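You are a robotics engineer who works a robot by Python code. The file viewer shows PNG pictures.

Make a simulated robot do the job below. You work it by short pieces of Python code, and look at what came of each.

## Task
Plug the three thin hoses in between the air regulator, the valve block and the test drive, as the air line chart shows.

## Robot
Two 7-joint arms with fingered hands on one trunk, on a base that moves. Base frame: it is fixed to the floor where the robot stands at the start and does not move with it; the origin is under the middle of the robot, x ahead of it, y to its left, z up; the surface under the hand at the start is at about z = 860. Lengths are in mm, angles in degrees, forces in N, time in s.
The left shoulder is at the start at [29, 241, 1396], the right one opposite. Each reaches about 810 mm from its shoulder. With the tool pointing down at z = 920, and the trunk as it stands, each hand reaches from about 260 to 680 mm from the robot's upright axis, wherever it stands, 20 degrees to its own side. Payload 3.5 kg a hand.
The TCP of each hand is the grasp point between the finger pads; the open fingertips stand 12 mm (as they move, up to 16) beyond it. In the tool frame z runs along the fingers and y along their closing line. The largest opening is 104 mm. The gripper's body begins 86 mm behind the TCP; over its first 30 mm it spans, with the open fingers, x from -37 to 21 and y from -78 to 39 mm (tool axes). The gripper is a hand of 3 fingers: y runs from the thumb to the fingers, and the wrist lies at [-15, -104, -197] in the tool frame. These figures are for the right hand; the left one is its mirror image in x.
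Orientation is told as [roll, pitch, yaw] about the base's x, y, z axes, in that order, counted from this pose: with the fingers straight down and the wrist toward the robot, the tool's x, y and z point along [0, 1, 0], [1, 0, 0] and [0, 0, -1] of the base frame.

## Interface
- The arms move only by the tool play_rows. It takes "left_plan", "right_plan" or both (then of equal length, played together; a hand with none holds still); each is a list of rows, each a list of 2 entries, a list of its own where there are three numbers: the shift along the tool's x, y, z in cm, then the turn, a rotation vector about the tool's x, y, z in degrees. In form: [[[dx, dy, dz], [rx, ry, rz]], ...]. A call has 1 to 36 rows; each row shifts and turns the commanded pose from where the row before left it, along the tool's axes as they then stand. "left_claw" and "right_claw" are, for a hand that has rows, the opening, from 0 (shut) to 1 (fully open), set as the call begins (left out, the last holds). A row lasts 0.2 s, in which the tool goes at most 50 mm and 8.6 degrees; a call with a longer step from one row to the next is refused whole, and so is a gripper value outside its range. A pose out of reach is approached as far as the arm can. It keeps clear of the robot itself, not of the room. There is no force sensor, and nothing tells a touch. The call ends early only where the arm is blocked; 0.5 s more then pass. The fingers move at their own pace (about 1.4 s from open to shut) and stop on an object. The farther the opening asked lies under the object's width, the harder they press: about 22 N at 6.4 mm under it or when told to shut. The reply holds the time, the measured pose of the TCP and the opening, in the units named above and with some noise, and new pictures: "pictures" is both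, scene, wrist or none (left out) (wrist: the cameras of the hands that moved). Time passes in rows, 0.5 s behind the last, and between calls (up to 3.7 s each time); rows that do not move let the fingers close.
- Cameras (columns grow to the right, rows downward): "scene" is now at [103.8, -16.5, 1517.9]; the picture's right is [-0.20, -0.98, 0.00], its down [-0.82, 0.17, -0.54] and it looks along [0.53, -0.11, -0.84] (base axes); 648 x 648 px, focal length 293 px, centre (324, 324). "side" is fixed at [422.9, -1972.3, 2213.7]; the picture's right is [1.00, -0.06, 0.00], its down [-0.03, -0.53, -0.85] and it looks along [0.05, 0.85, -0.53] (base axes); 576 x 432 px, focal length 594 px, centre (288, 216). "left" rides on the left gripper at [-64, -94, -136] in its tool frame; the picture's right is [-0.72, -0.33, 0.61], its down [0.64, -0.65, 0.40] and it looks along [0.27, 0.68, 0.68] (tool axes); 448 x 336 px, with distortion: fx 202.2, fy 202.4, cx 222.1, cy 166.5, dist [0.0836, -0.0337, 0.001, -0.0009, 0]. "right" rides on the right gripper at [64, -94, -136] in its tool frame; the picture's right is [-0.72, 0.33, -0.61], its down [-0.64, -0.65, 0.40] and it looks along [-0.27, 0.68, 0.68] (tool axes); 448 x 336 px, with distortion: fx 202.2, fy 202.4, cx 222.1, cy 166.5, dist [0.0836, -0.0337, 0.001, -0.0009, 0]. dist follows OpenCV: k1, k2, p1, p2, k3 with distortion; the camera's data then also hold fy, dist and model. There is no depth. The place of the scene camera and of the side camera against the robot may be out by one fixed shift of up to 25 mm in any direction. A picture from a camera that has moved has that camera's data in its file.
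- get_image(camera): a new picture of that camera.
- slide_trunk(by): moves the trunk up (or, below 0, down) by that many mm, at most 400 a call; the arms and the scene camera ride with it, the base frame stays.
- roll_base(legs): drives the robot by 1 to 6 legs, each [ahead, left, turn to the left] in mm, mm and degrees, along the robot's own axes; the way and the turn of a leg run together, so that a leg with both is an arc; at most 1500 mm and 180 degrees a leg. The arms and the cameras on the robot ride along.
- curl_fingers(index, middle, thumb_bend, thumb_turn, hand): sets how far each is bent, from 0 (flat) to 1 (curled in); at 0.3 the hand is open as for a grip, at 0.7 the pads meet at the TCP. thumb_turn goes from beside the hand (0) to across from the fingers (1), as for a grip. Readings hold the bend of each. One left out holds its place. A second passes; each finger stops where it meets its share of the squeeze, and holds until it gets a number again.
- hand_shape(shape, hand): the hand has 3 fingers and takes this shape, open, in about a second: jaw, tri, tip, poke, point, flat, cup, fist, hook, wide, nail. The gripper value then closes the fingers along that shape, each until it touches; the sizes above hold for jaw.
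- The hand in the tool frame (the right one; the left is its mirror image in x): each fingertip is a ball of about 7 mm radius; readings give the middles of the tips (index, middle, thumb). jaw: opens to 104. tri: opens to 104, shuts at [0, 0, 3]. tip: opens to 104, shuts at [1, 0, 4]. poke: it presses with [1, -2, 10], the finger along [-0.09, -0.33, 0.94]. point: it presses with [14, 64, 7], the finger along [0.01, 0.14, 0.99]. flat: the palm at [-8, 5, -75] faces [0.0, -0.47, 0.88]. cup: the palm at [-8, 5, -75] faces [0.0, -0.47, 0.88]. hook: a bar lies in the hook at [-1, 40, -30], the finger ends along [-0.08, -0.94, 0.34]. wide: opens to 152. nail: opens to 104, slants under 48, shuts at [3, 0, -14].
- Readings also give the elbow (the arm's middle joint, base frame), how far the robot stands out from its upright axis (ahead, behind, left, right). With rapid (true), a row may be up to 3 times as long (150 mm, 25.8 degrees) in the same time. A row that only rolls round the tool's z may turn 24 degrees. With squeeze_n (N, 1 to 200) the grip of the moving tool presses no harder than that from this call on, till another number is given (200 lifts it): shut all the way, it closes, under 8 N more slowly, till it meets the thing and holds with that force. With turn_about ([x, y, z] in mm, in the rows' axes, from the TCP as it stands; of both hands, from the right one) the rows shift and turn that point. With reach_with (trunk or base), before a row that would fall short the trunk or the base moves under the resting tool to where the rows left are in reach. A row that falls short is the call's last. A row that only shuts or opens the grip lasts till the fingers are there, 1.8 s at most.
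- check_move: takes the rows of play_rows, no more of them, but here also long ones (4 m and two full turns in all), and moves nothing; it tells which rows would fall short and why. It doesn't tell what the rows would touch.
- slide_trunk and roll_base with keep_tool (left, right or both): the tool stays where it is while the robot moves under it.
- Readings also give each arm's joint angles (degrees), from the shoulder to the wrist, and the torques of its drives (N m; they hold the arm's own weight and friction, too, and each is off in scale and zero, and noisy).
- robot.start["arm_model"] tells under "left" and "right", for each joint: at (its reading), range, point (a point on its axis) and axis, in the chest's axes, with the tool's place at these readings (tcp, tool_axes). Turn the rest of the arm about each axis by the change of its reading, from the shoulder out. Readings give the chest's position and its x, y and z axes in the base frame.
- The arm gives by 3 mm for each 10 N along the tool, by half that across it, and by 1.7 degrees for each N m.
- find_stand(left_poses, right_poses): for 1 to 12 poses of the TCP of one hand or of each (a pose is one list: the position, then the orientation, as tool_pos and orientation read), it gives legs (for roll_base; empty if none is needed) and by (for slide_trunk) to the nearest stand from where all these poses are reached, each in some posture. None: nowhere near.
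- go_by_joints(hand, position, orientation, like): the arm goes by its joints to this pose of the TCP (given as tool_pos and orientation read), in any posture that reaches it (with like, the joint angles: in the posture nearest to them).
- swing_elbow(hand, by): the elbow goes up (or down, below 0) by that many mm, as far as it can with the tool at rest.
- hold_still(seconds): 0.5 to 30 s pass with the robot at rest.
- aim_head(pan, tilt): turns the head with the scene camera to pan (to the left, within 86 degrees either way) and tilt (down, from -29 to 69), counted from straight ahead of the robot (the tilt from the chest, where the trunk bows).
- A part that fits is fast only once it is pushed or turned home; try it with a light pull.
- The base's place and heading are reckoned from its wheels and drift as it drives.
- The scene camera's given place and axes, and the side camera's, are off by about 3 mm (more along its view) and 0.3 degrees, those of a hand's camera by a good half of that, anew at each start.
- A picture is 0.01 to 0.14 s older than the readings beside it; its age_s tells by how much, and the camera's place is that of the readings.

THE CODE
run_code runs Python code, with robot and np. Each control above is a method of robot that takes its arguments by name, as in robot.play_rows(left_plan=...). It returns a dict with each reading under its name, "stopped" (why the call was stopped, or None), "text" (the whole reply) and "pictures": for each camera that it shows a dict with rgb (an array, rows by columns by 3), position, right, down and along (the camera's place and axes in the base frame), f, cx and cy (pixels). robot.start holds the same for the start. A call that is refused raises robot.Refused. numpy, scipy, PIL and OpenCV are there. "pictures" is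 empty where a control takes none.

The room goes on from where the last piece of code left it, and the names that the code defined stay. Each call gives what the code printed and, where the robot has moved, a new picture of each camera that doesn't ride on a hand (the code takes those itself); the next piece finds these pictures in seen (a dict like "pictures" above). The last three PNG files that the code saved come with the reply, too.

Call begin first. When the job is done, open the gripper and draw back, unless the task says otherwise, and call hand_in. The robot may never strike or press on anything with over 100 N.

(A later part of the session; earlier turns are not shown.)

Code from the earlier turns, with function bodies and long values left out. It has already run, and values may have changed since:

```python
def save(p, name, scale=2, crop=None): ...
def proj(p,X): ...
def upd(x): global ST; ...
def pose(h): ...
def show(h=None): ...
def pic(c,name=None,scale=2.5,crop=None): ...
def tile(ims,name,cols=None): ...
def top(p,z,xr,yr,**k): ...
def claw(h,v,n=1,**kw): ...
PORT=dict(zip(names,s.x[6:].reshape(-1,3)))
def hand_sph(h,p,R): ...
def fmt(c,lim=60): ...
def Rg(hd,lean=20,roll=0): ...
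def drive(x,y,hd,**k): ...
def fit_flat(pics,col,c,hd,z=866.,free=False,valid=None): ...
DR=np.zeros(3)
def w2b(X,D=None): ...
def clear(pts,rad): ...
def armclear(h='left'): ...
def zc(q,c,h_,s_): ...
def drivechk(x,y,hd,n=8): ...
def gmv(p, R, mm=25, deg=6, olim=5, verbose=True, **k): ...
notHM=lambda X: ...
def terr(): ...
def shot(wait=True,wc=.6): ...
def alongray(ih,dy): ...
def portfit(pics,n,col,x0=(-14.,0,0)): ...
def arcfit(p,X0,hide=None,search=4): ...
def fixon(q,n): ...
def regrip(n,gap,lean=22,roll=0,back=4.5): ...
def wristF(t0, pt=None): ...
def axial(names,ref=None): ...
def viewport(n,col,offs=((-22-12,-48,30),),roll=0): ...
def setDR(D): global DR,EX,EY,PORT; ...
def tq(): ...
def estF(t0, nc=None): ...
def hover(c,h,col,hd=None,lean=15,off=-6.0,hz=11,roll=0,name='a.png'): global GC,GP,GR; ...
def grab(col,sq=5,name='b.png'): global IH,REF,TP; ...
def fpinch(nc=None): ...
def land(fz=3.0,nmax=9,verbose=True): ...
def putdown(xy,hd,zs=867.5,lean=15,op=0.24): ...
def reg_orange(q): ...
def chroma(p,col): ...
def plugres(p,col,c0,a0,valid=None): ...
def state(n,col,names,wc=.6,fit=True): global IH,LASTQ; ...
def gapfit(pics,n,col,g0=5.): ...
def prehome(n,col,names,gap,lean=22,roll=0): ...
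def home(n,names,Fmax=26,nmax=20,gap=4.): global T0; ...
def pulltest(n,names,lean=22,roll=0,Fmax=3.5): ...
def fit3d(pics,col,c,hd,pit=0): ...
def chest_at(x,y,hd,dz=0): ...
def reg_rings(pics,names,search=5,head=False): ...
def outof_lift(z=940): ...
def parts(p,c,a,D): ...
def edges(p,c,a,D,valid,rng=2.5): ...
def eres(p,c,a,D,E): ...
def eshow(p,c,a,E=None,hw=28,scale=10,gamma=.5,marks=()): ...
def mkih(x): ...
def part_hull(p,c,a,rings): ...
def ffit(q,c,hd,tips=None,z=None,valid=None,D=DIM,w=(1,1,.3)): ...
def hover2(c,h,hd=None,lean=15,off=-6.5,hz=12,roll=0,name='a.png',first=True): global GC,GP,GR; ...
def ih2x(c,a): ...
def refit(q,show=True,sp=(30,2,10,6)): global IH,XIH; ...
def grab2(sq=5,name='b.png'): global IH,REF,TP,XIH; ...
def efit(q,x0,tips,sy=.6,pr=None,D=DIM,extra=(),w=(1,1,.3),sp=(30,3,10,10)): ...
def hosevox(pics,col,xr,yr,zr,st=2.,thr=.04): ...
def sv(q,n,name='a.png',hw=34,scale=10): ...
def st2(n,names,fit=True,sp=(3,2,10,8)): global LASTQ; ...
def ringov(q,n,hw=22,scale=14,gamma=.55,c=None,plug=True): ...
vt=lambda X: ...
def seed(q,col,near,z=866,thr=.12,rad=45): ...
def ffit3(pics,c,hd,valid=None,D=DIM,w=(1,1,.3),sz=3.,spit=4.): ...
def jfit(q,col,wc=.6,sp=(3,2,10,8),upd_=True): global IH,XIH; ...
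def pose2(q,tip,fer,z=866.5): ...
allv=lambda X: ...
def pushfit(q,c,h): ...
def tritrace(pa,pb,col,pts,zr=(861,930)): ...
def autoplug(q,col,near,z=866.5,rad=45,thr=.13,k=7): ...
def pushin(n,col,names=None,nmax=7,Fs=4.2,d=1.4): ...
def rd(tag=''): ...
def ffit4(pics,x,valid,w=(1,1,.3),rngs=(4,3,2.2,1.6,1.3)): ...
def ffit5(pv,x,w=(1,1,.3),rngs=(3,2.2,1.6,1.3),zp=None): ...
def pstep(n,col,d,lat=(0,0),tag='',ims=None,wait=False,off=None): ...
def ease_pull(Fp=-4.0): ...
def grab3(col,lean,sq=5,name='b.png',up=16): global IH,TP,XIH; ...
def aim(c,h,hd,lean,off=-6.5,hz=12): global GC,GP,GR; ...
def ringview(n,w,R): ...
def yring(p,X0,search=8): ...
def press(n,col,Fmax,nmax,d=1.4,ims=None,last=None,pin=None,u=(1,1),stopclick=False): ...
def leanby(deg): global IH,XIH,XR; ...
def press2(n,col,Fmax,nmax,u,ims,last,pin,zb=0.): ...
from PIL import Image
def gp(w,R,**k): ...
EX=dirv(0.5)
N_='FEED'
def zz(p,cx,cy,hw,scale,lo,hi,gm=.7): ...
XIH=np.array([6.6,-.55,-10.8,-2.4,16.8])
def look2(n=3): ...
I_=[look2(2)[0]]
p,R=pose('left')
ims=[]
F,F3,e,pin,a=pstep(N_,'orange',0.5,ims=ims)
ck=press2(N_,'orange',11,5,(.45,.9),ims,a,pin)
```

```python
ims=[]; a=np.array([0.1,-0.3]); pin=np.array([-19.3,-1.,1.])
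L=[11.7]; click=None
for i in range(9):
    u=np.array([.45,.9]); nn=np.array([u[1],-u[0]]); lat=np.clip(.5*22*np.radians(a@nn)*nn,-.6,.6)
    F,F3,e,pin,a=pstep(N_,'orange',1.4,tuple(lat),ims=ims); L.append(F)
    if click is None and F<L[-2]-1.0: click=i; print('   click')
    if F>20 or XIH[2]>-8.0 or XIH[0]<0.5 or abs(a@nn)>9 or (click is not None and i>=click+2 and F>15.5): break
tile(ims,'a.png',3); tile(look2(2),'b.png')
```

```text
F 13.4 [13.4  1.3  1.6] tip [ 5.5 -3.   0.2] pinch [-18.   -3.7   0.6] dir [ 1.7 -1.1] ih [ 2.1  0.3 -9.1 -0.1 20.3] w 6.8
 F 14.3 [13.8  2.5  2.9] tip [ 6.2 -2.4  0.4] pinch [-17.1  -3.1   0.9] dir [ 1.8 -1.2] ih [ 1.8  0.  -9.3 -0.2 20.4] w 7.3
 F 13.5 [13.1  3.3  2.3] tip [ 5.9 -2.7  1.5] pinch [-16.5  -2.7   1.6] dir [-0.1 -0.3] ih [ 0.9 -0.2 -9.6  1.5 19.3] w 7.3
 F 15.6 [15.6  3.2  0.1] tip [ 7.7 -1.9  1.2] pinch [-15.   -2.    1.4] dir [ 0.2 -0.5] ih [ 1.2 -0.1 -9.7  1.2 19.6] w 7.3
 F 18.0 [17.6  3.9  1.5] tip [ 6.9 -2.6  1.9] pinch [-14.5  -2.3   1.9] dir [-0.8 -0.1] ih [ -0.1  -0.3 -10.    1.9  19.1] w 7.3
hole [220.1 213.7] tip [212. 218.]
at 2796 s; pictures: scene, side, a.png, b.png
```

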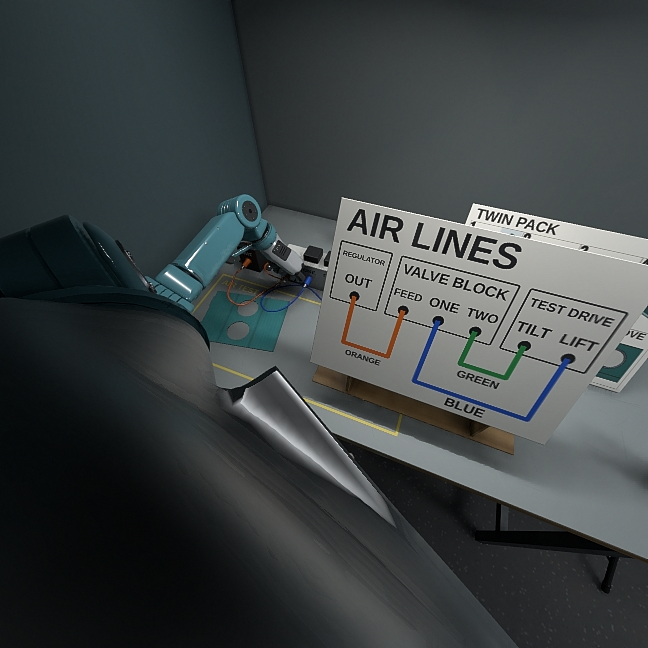

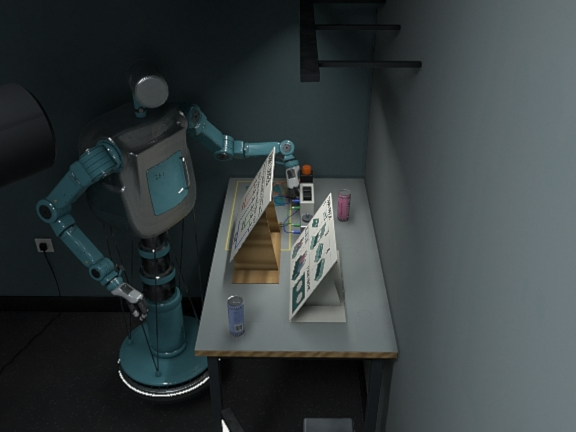

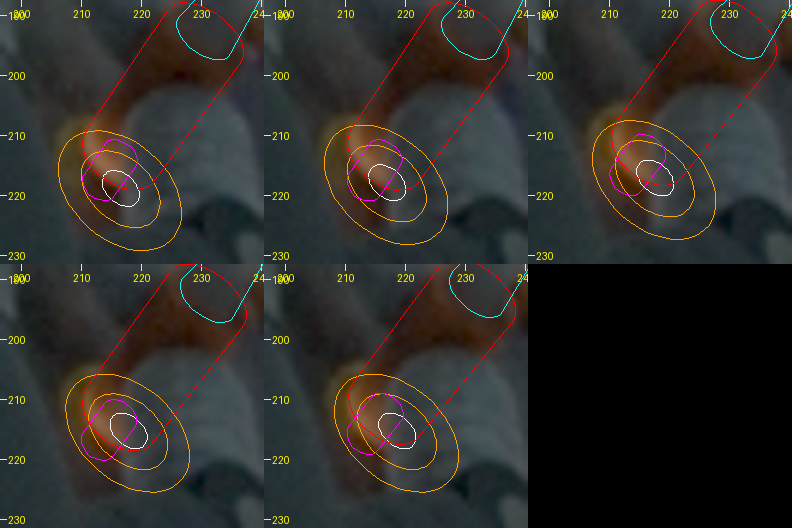

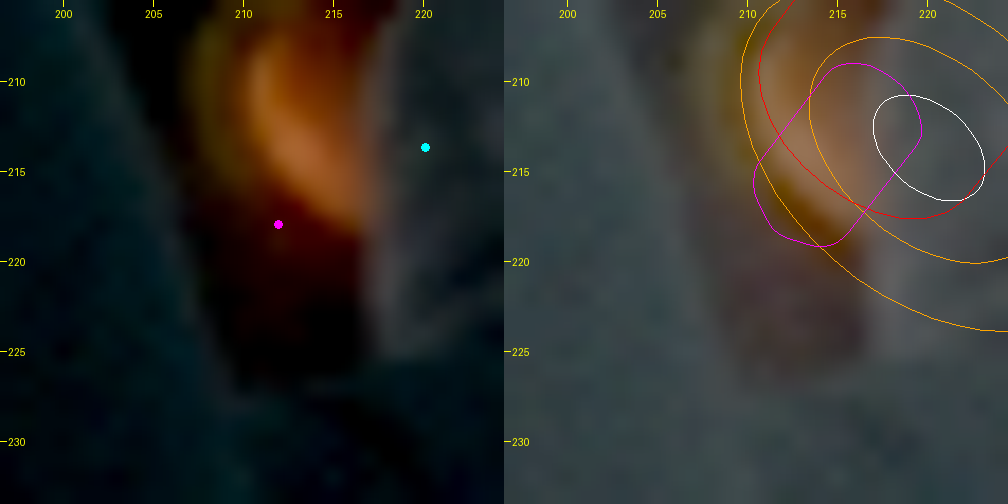

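```python
N_='FEED'
ease_pull()
q=shot(); save(q,'a.png',2.5); tile([zc(q,PORT['FEED']-10*EX,30,12)],'b.png')
```

```text
F 4.5 [3.6 2.8 3.2] pinch [-16.5  -3.2   2.5]
  F -0.4 [-0.9  1.5  1.1] pinch [-17.3  -2.4   2.2]
  F -2.7 [-3.1  0.2  0.8] pinch [-17.9  -2.7   1.6]
  F -4.3 [-5.4  1.1  3.4] pinch [-18.2  -2.5   1.8]
at 2803 s; pictures: scene, side, a.png, b.png
```

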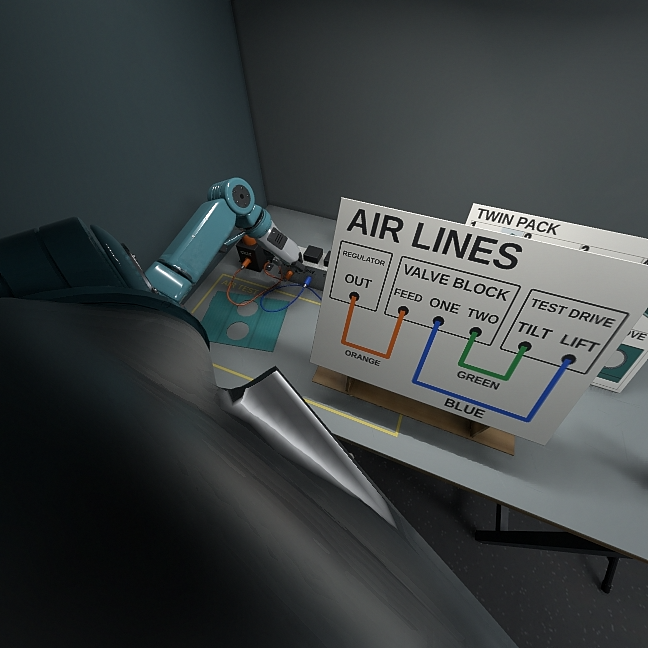

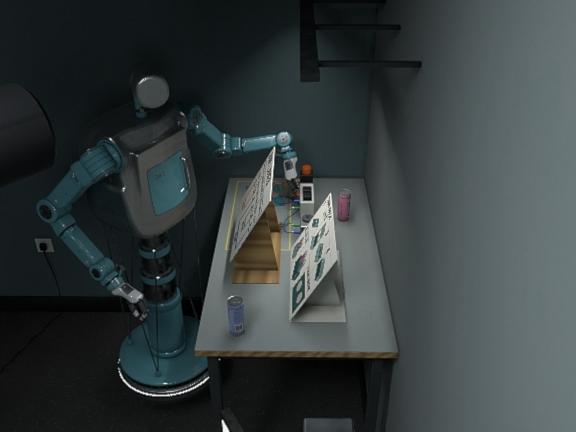

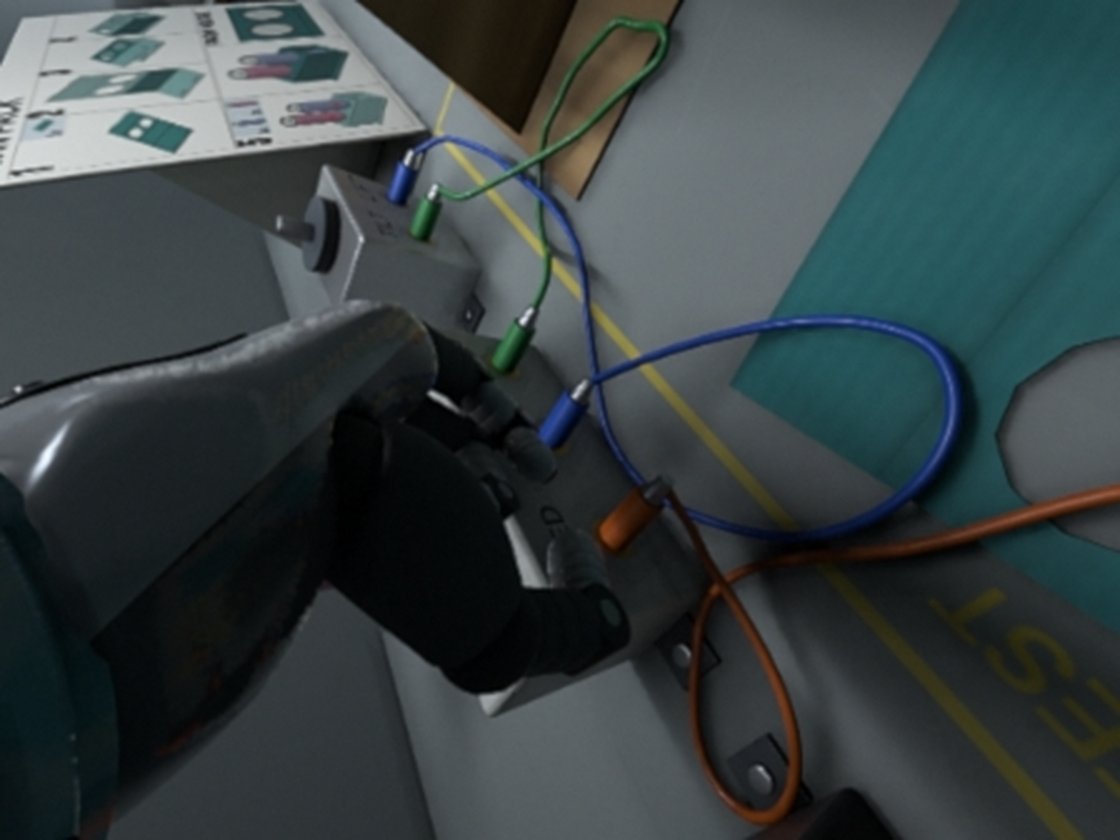

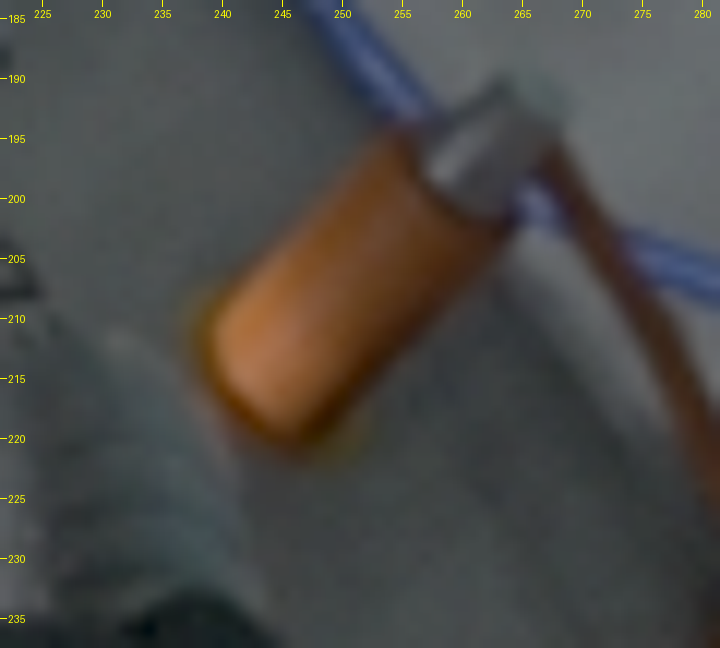

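```python
gmv([520,415,1010],Rg(8,14,-5),mm=15,verbose=False)
gmv([600,450,1025],Rg(26,11,0),mm=15); qa=shot()
gmv([635,420,1020],Rg(30,10,0),mm=15); qb=shot()
save(qa,'a.png',2.5)
tile([zc(x,PORT[n]-12*EX,26,9) for x in (qa,qb) for n in ('FEED','ONE','TWO')],'b.png',3)
cols=dict(FEED='orange',ONE='blue',TWO='green',TILT='green',LIFT='blue',OUT='orange')
for n in ('FEED','ONE','TWO'):
    print(n,[round(gapfit([x],n,cols[n]),1) for x in (qa,qb)])
```

```text
at [599.6, 451.2, 1024.3] [10.9, -0.1, -64.3] q [14.1, 50.5, 30.4, 71.0, 68.2, -87.0, -72.3] elb [270.4, 475.3, 1155.6] arm {} hand path {} t 2806.6
at [633.6, 420.8, 1020.2] [10.3, 0.2, -60.0] q [23.6, 48.9, 21.5, 66.1, 63.2, -82.6, -67.3] elb [295.5, 455.4, 1158.8] arm {} hand path {} t 2808.4
FEED [np.float64(0.8), np.float64(1.3)]
ONE [np.float64(-0.1), np.float64(-0.2)]
TWO [np.float64(-3.5), np.float64(-2.3)]
at 2809 s; pictures: scene, side, a.png, b.png
```

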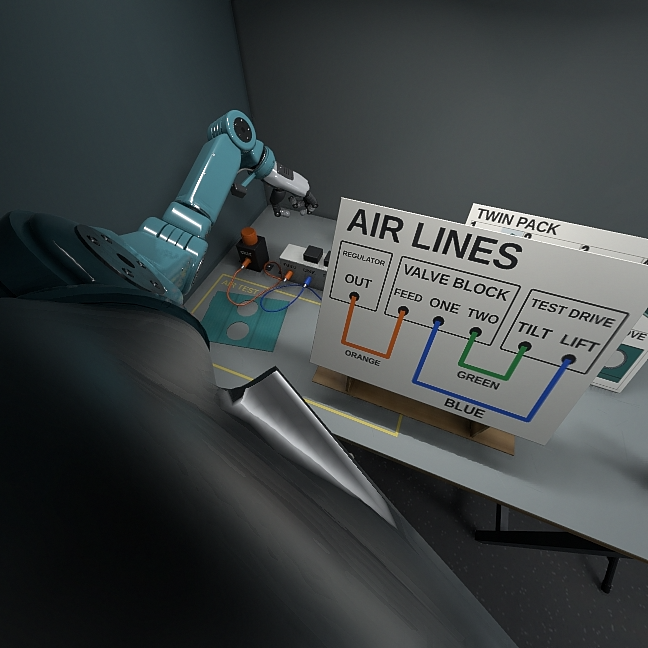

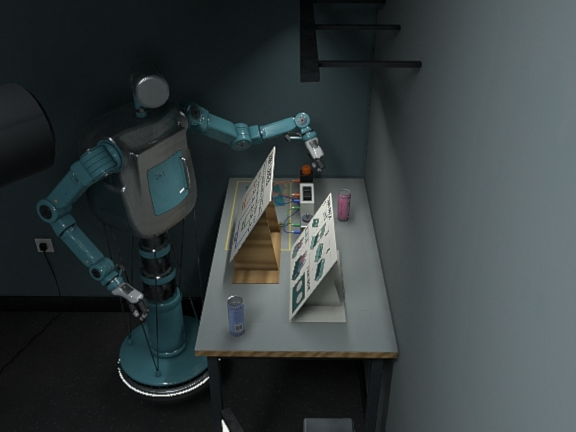

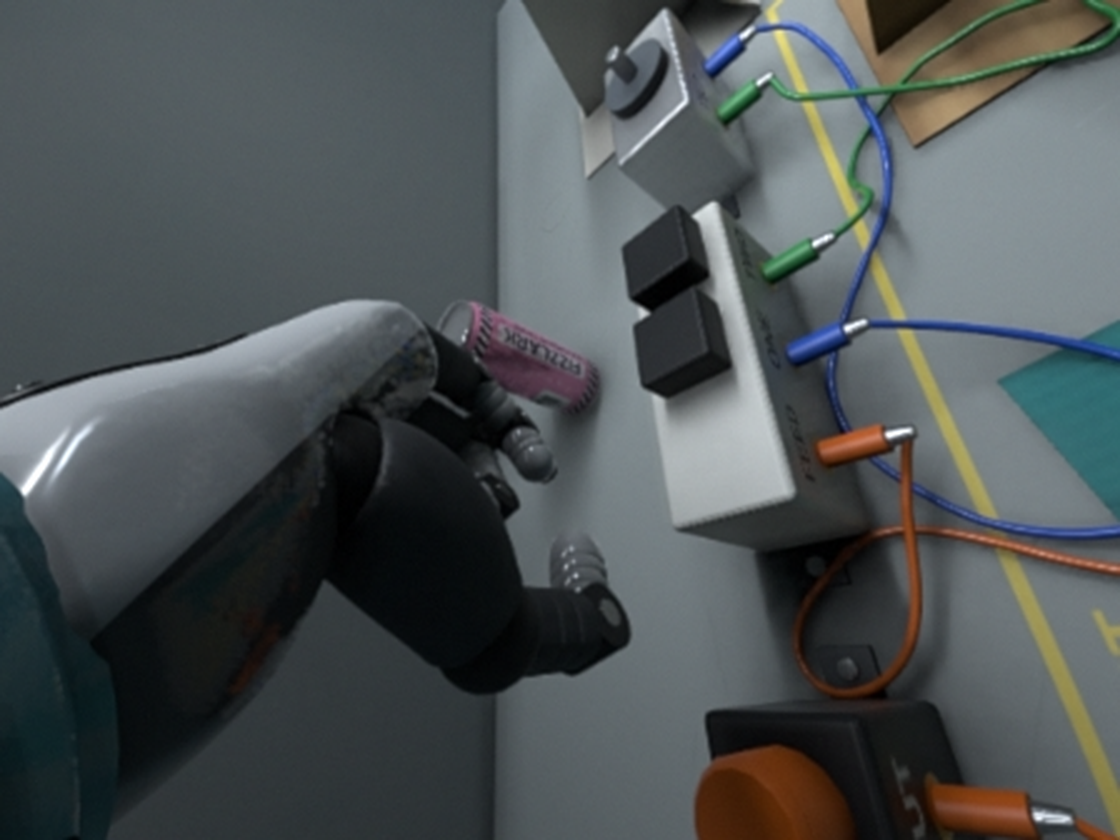

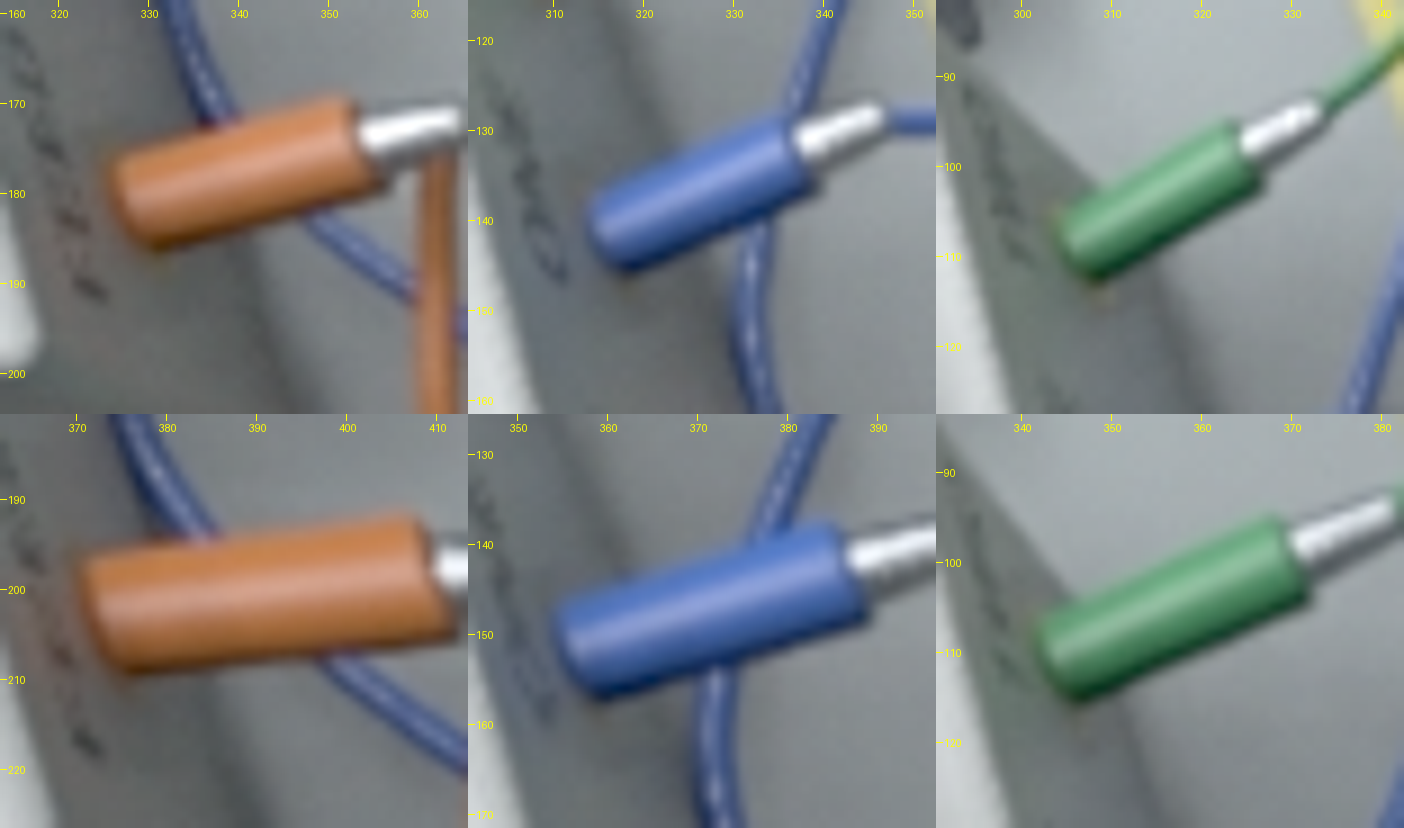

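```python
setDR(DR)
for x in (qa,qb):
    out=[]
    for n in ('FEED','ONE','TWO'):
        c,h=fit_flat([x],cols[n],PORT[n]-12.5*EX,0,z=900,valid=notHM); out.append(c); 
    out=np.array(out); d=(out[2]-out[1])/np.linalg.norm(out[2]-out[1]); v=out[0]-out[1]
    print(out.round(1).tolist(),'FEED off the ONE-TWO line',round(float(np.cross(d,v)[2]),2))
t=top(qb,900,(505,575),(280,430),s=7); t=t if isinstance(t,Image.Image) else Image.fromarray(t); t.save('a.png')
tile([zc(qa,PORT[n]-12*EX,22,10) for n in ('OUT','TILT','LIFT')],'b.png',3)
s0=robot.start['pictures']; 
side=pic('side')
tile([Image.fromarray(x['rgb']).crop((180,130,410,370)).resize((690,720),Image.LANCZOS) for x in (s0['side'],side)],'c.png')
```

```text
[[546.7, 406.4, 900.0], [546.6, 349.9, 900.0], [550.3, 294.2, 900.0]] FEED off the ONE-TWO line 3.95
[[545.9, 407.2, 900.0], [546.5, 350.7, 900.0], [549.2, 295.2, 900.0]] FEED off the ONE-TWO line 2.13
at 2809 s; pictures: a.png, b.png, c.png
```

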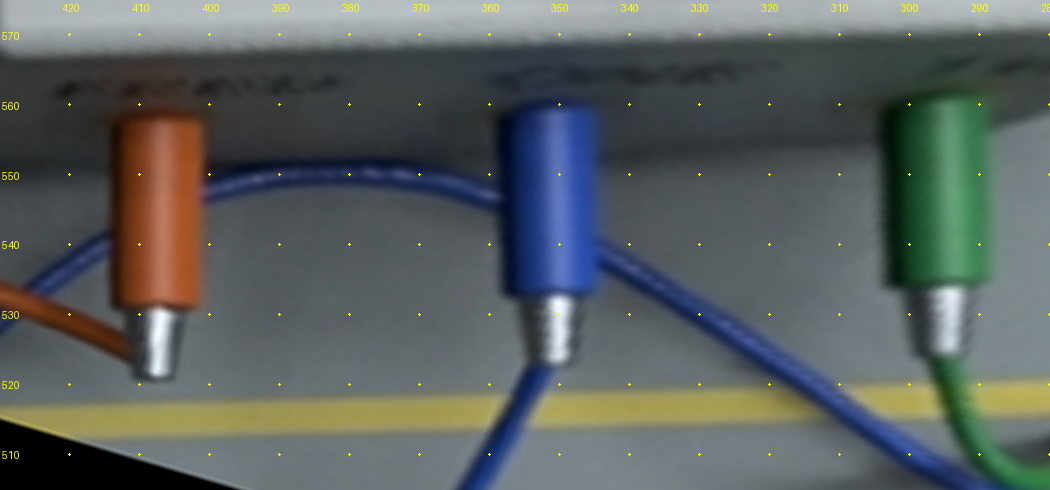

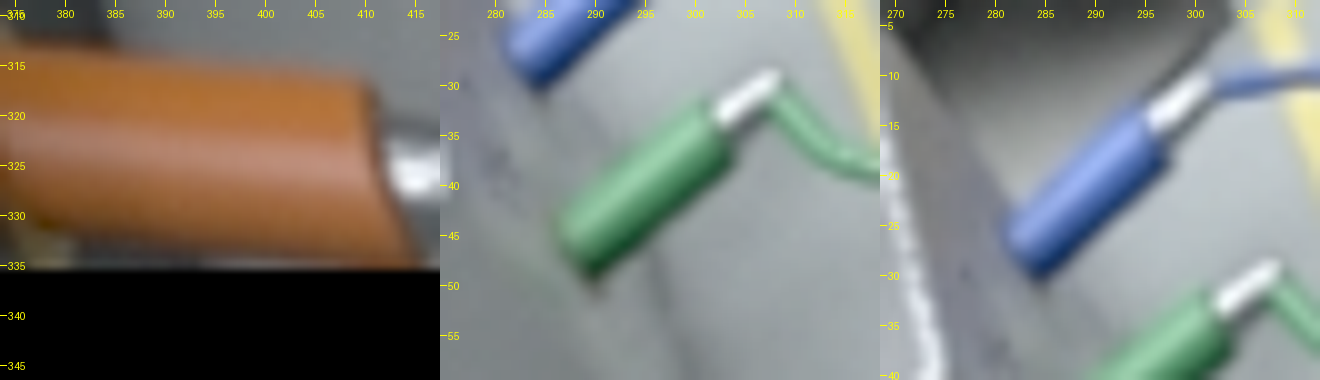

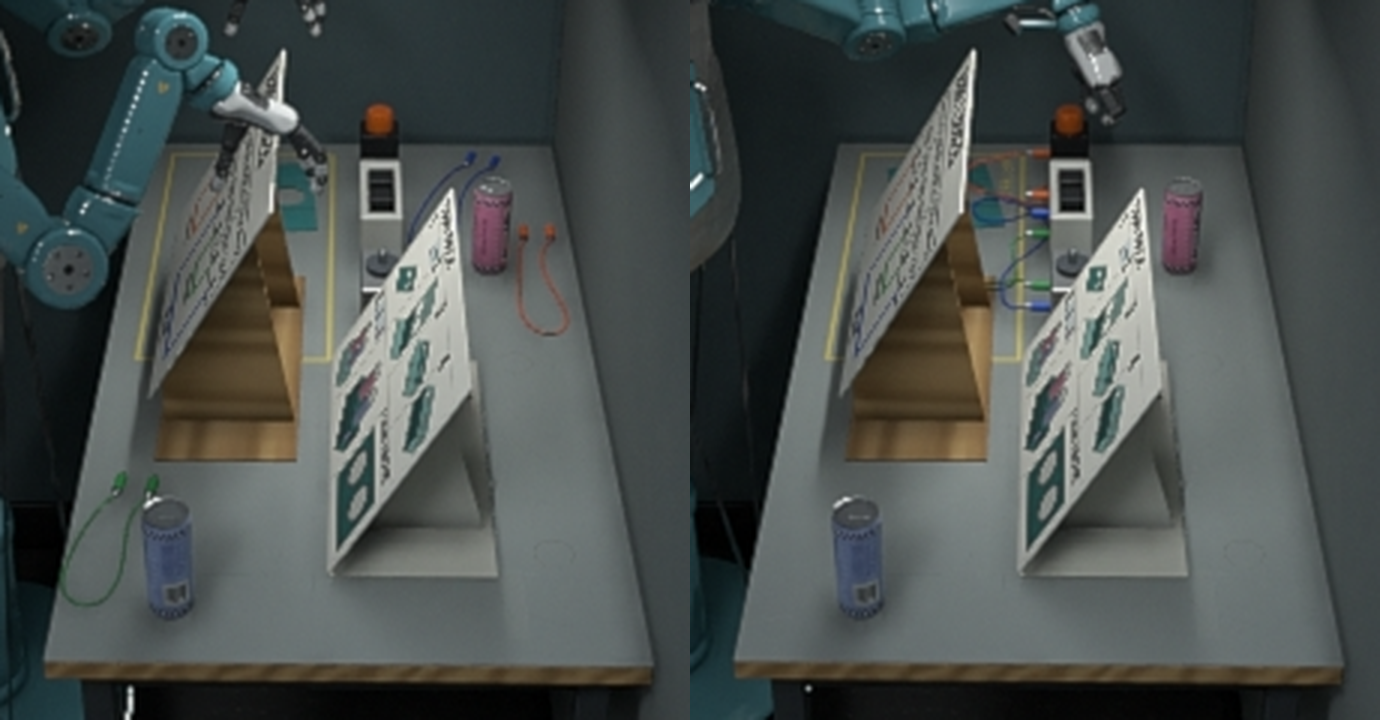

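```python
gmv([590,490,1030],Rg(22,11,-8),mm=15); qc=shot()
gmv([490,440,1010],Rg(8,14,-5),mm=15); qd=shot()
tile([zc(qc,PORT['OUT']-12*EX,36,8),Image.fromarray(qd['rgb']).resize((768,576),Image.LANCZOS)],'a.png')
side=pic('side')
tile([Image.fromarray(x['rgb']).crop((230,170,310,220)).resize((800,500),Image.BICUBIC) for x in (s0['side'],side)],'b.png')
t=top(qd,861,(260,560),(280,620),s=2.5,grid=20); t=t if isinstance(t,Image.Image) else Image.fromarray(t); t.save('c.png')
print(w2b(np.array([461,394.5,861.])))
```

```text
at [587.0, 490.4, 1029.6] [10.9, 7.9, -68.1] q [14.8, 55.2, 28.2, 67.3, 66.3, -91.2, -77.5] elb [271.6, 486.9, 1175.5] arm {} hand path {} t 2810.6
at [489.3, 438.5, 1007.5] [14.0, 5.0, -82.0] q [-8.9, 41.5, 45.6, 97.4, 72.1, -96.8, -81.0] elb [183.1, 490.9, 1115.2] arm {} hand path {} t 2814.1
[411.97 471.36 861.  ]
at 2815 s; pictures: scene, side, a.png, b.png, c.png
```

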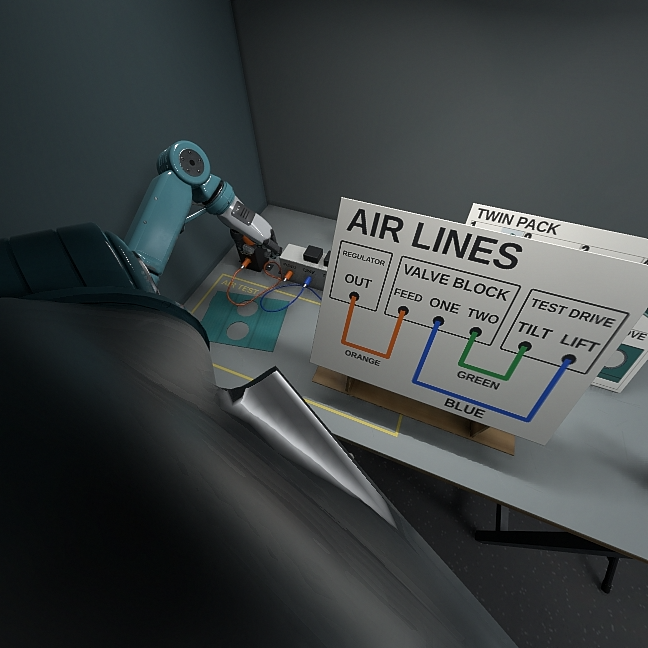

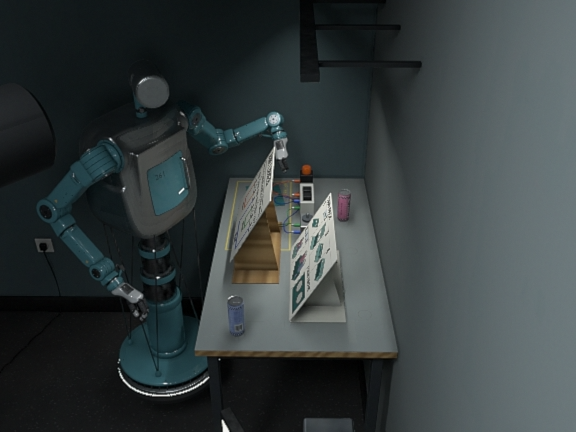

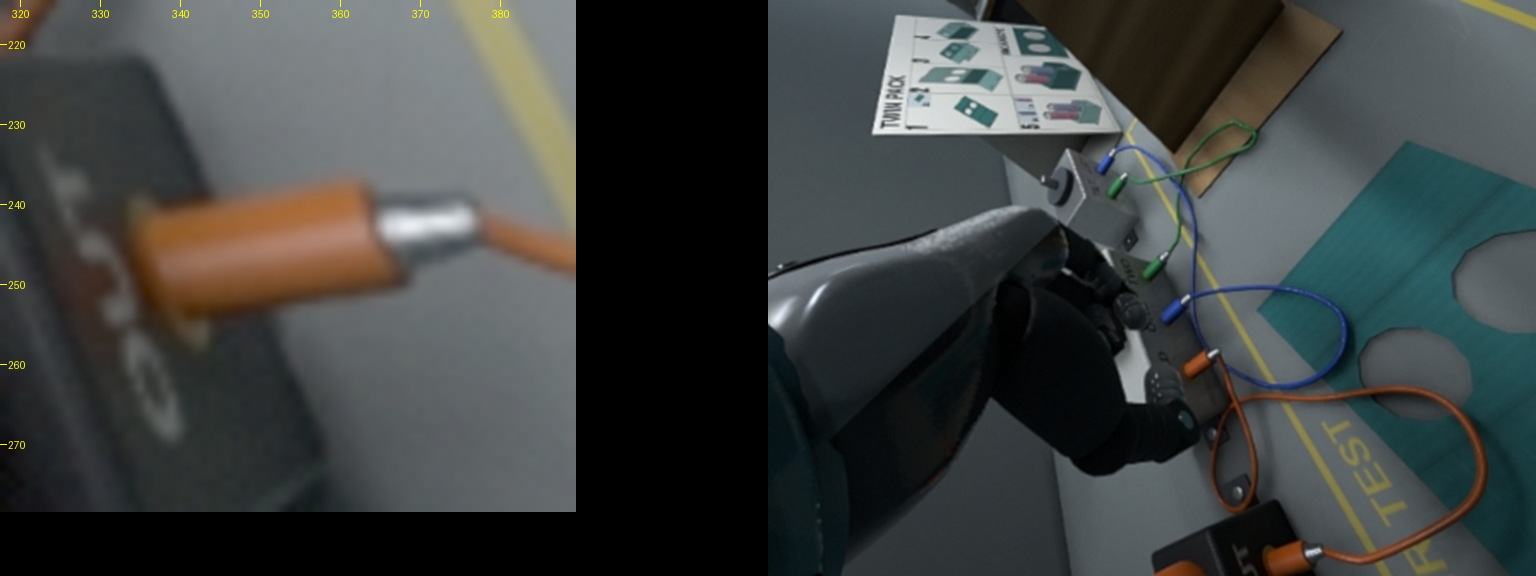

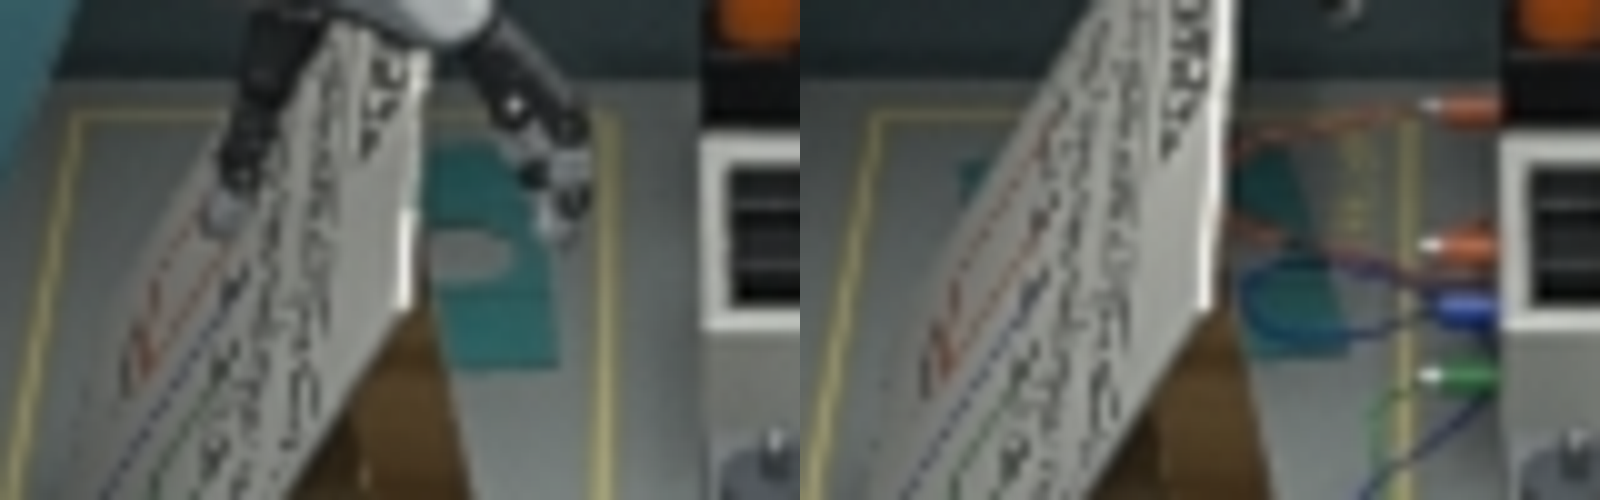

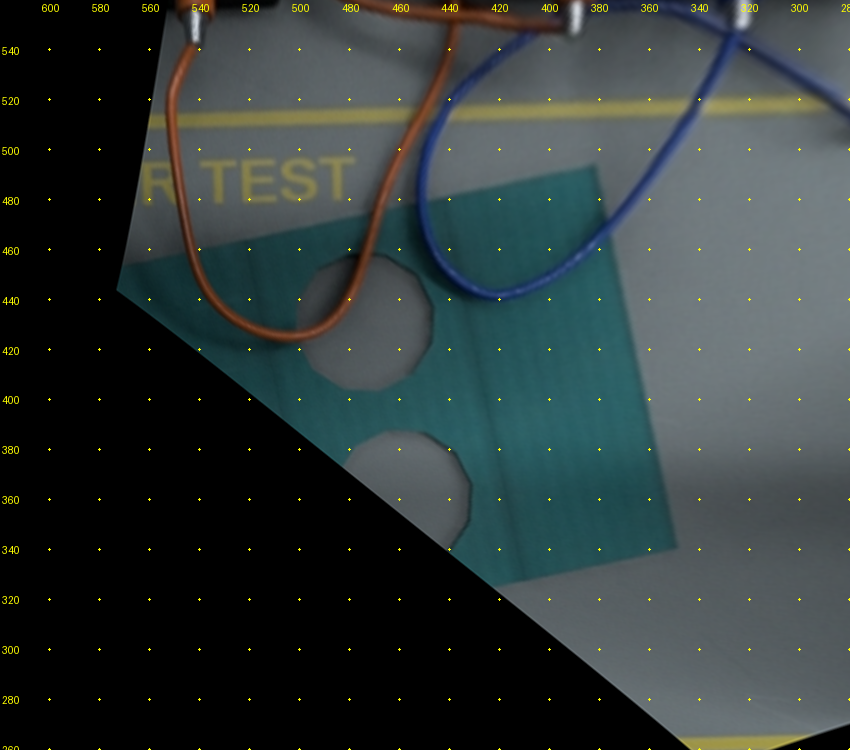

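```python
gmv([490,440,1040],Rg(10,18,0),mm=12)
upd(robot.hand_shape(shape='jaw',hand='left')); claw('left',1.0)
print(drivechk(-290,80,-27))
r=drive(-290,80,-27); print(r['stopped'],fmt(armclear(),100))
upd(robot.play_rows(right_plan=[[[0,0,0],[0,0,0]]],right_claw=1.0))
r=upd(robot.aim_head(pan=52,tilt=42))
s=pic('scene'); m=proj(s,np.array([520,400,890.])); print(m); save(s,'a.png',6,crop=(int(m[0])-80,int(m[1])-60,int(m[0])+80,int(m[1])+60))
q=pic('left'); save(q,'b.png',2); show()
```

```text
at [488.4, 438.8, 1038.4] [17.9, 0.0, -79.7] q [-9.5, 39.9, 52.1, 100.8, 75.7, -97.4, -80.1] elb [175.7, 490.1, 1114.9] arm {} hand path {} t 2815.6
{'left': {'valve': 99, 'lwall': 65}, 'right': {}}
left [227.9, 431.1, 1037.9] [17.8, 0.0, -79.4] w 101.7 q [-9.5, 39.9, 52.0, 100.7, 75.7, -97.4, -80.1] elb [-84.3, 475.3, 1112.8]
right [-280.9, -238.8, 733.8] [0.2, -9.9, -25.9] w 20.8 q [-48.0, 9.5, 1.0, 98.8, 1.5, -1.1, 7.9] elb [-582.3, -106.4, 1117.3]
 base [-290.8, 74.5, -26.1] chest [-278.0, 66.4, 1328.6] [0.8954, -0.4425, -0.0499] out [367.0, 245.0, 661.0, 342.0] t 2819.1
None {'lwall': 82}
[334.86 303.34]
left [228.2, 431.2, 1037.4] [17.7, 0.0, -79.4] w 101.7 q [-9.5, 39.9, 52.0, 100.7, 75.7, -97.4, -80.1] elb [-84.3, 475.3, 1112.8]
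right [-280.9, -238.7, 733.8] [0.2, -9.9, -25.9] w 98.1 q [-48.0, 9.5, 1.0, 98.8, 1.5, -1.1, 7.9] elb [-579.3, -109.9, 1116.9]
 base [-291.3, 74.5, -26.1] chest [-277.5, 66.5, 1328.6] [0.8953, -0.4425, -0.0506] out [368.0, 244.0, 662.0, 341.0] t 2825.4
at 2825 s; pictures: scene, side, a.png, b.png
```

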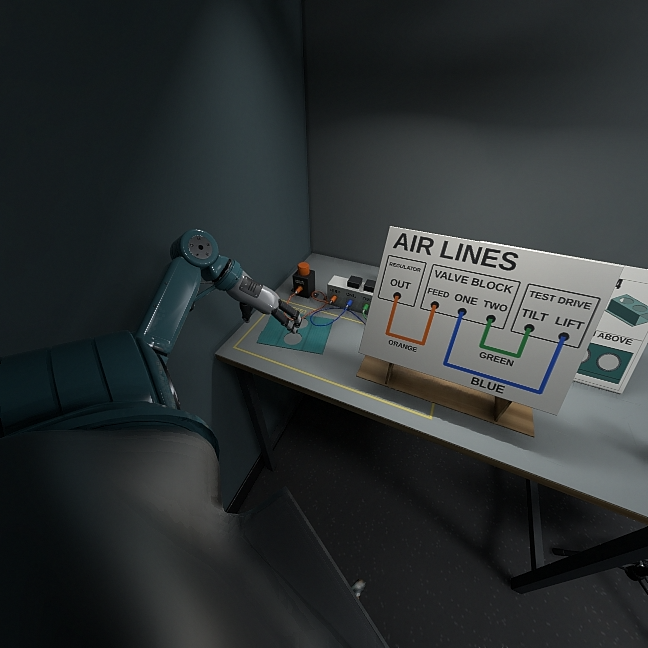

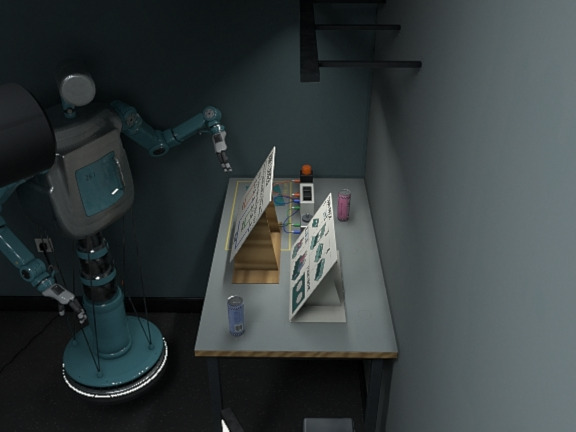

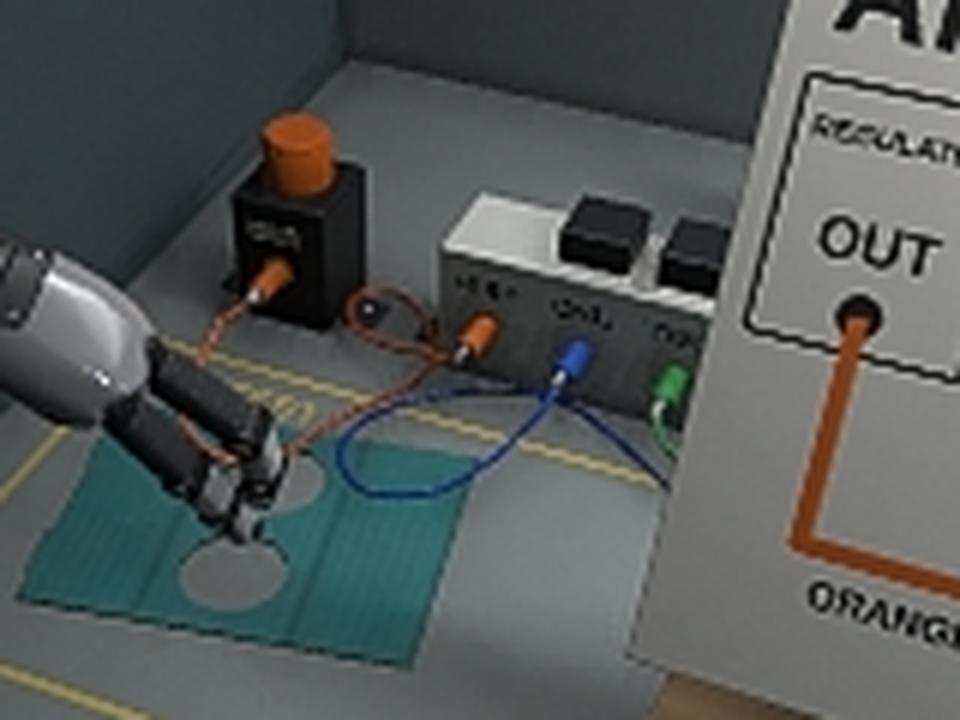

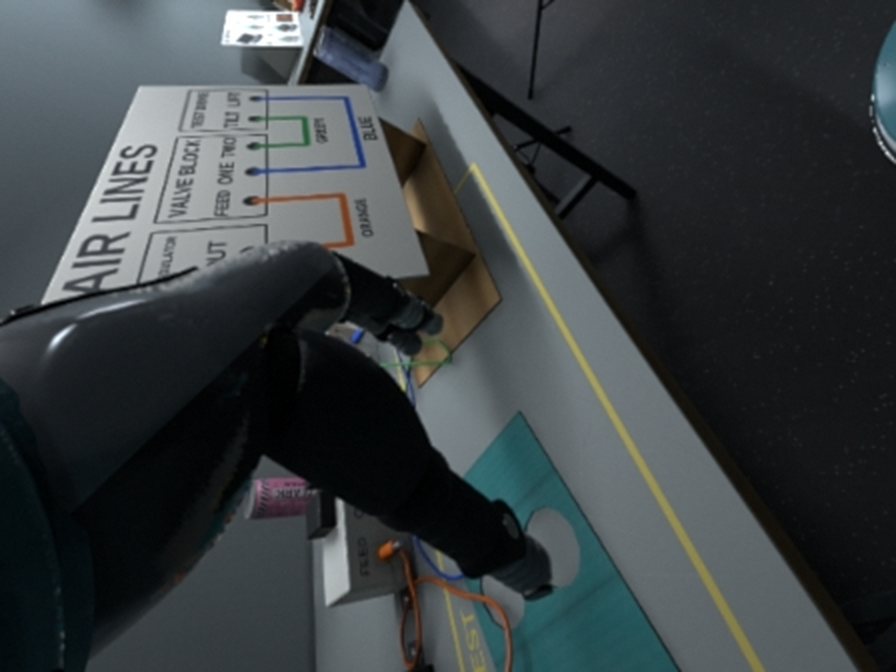

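Request:
hand_in()

```text
Handed in.
```

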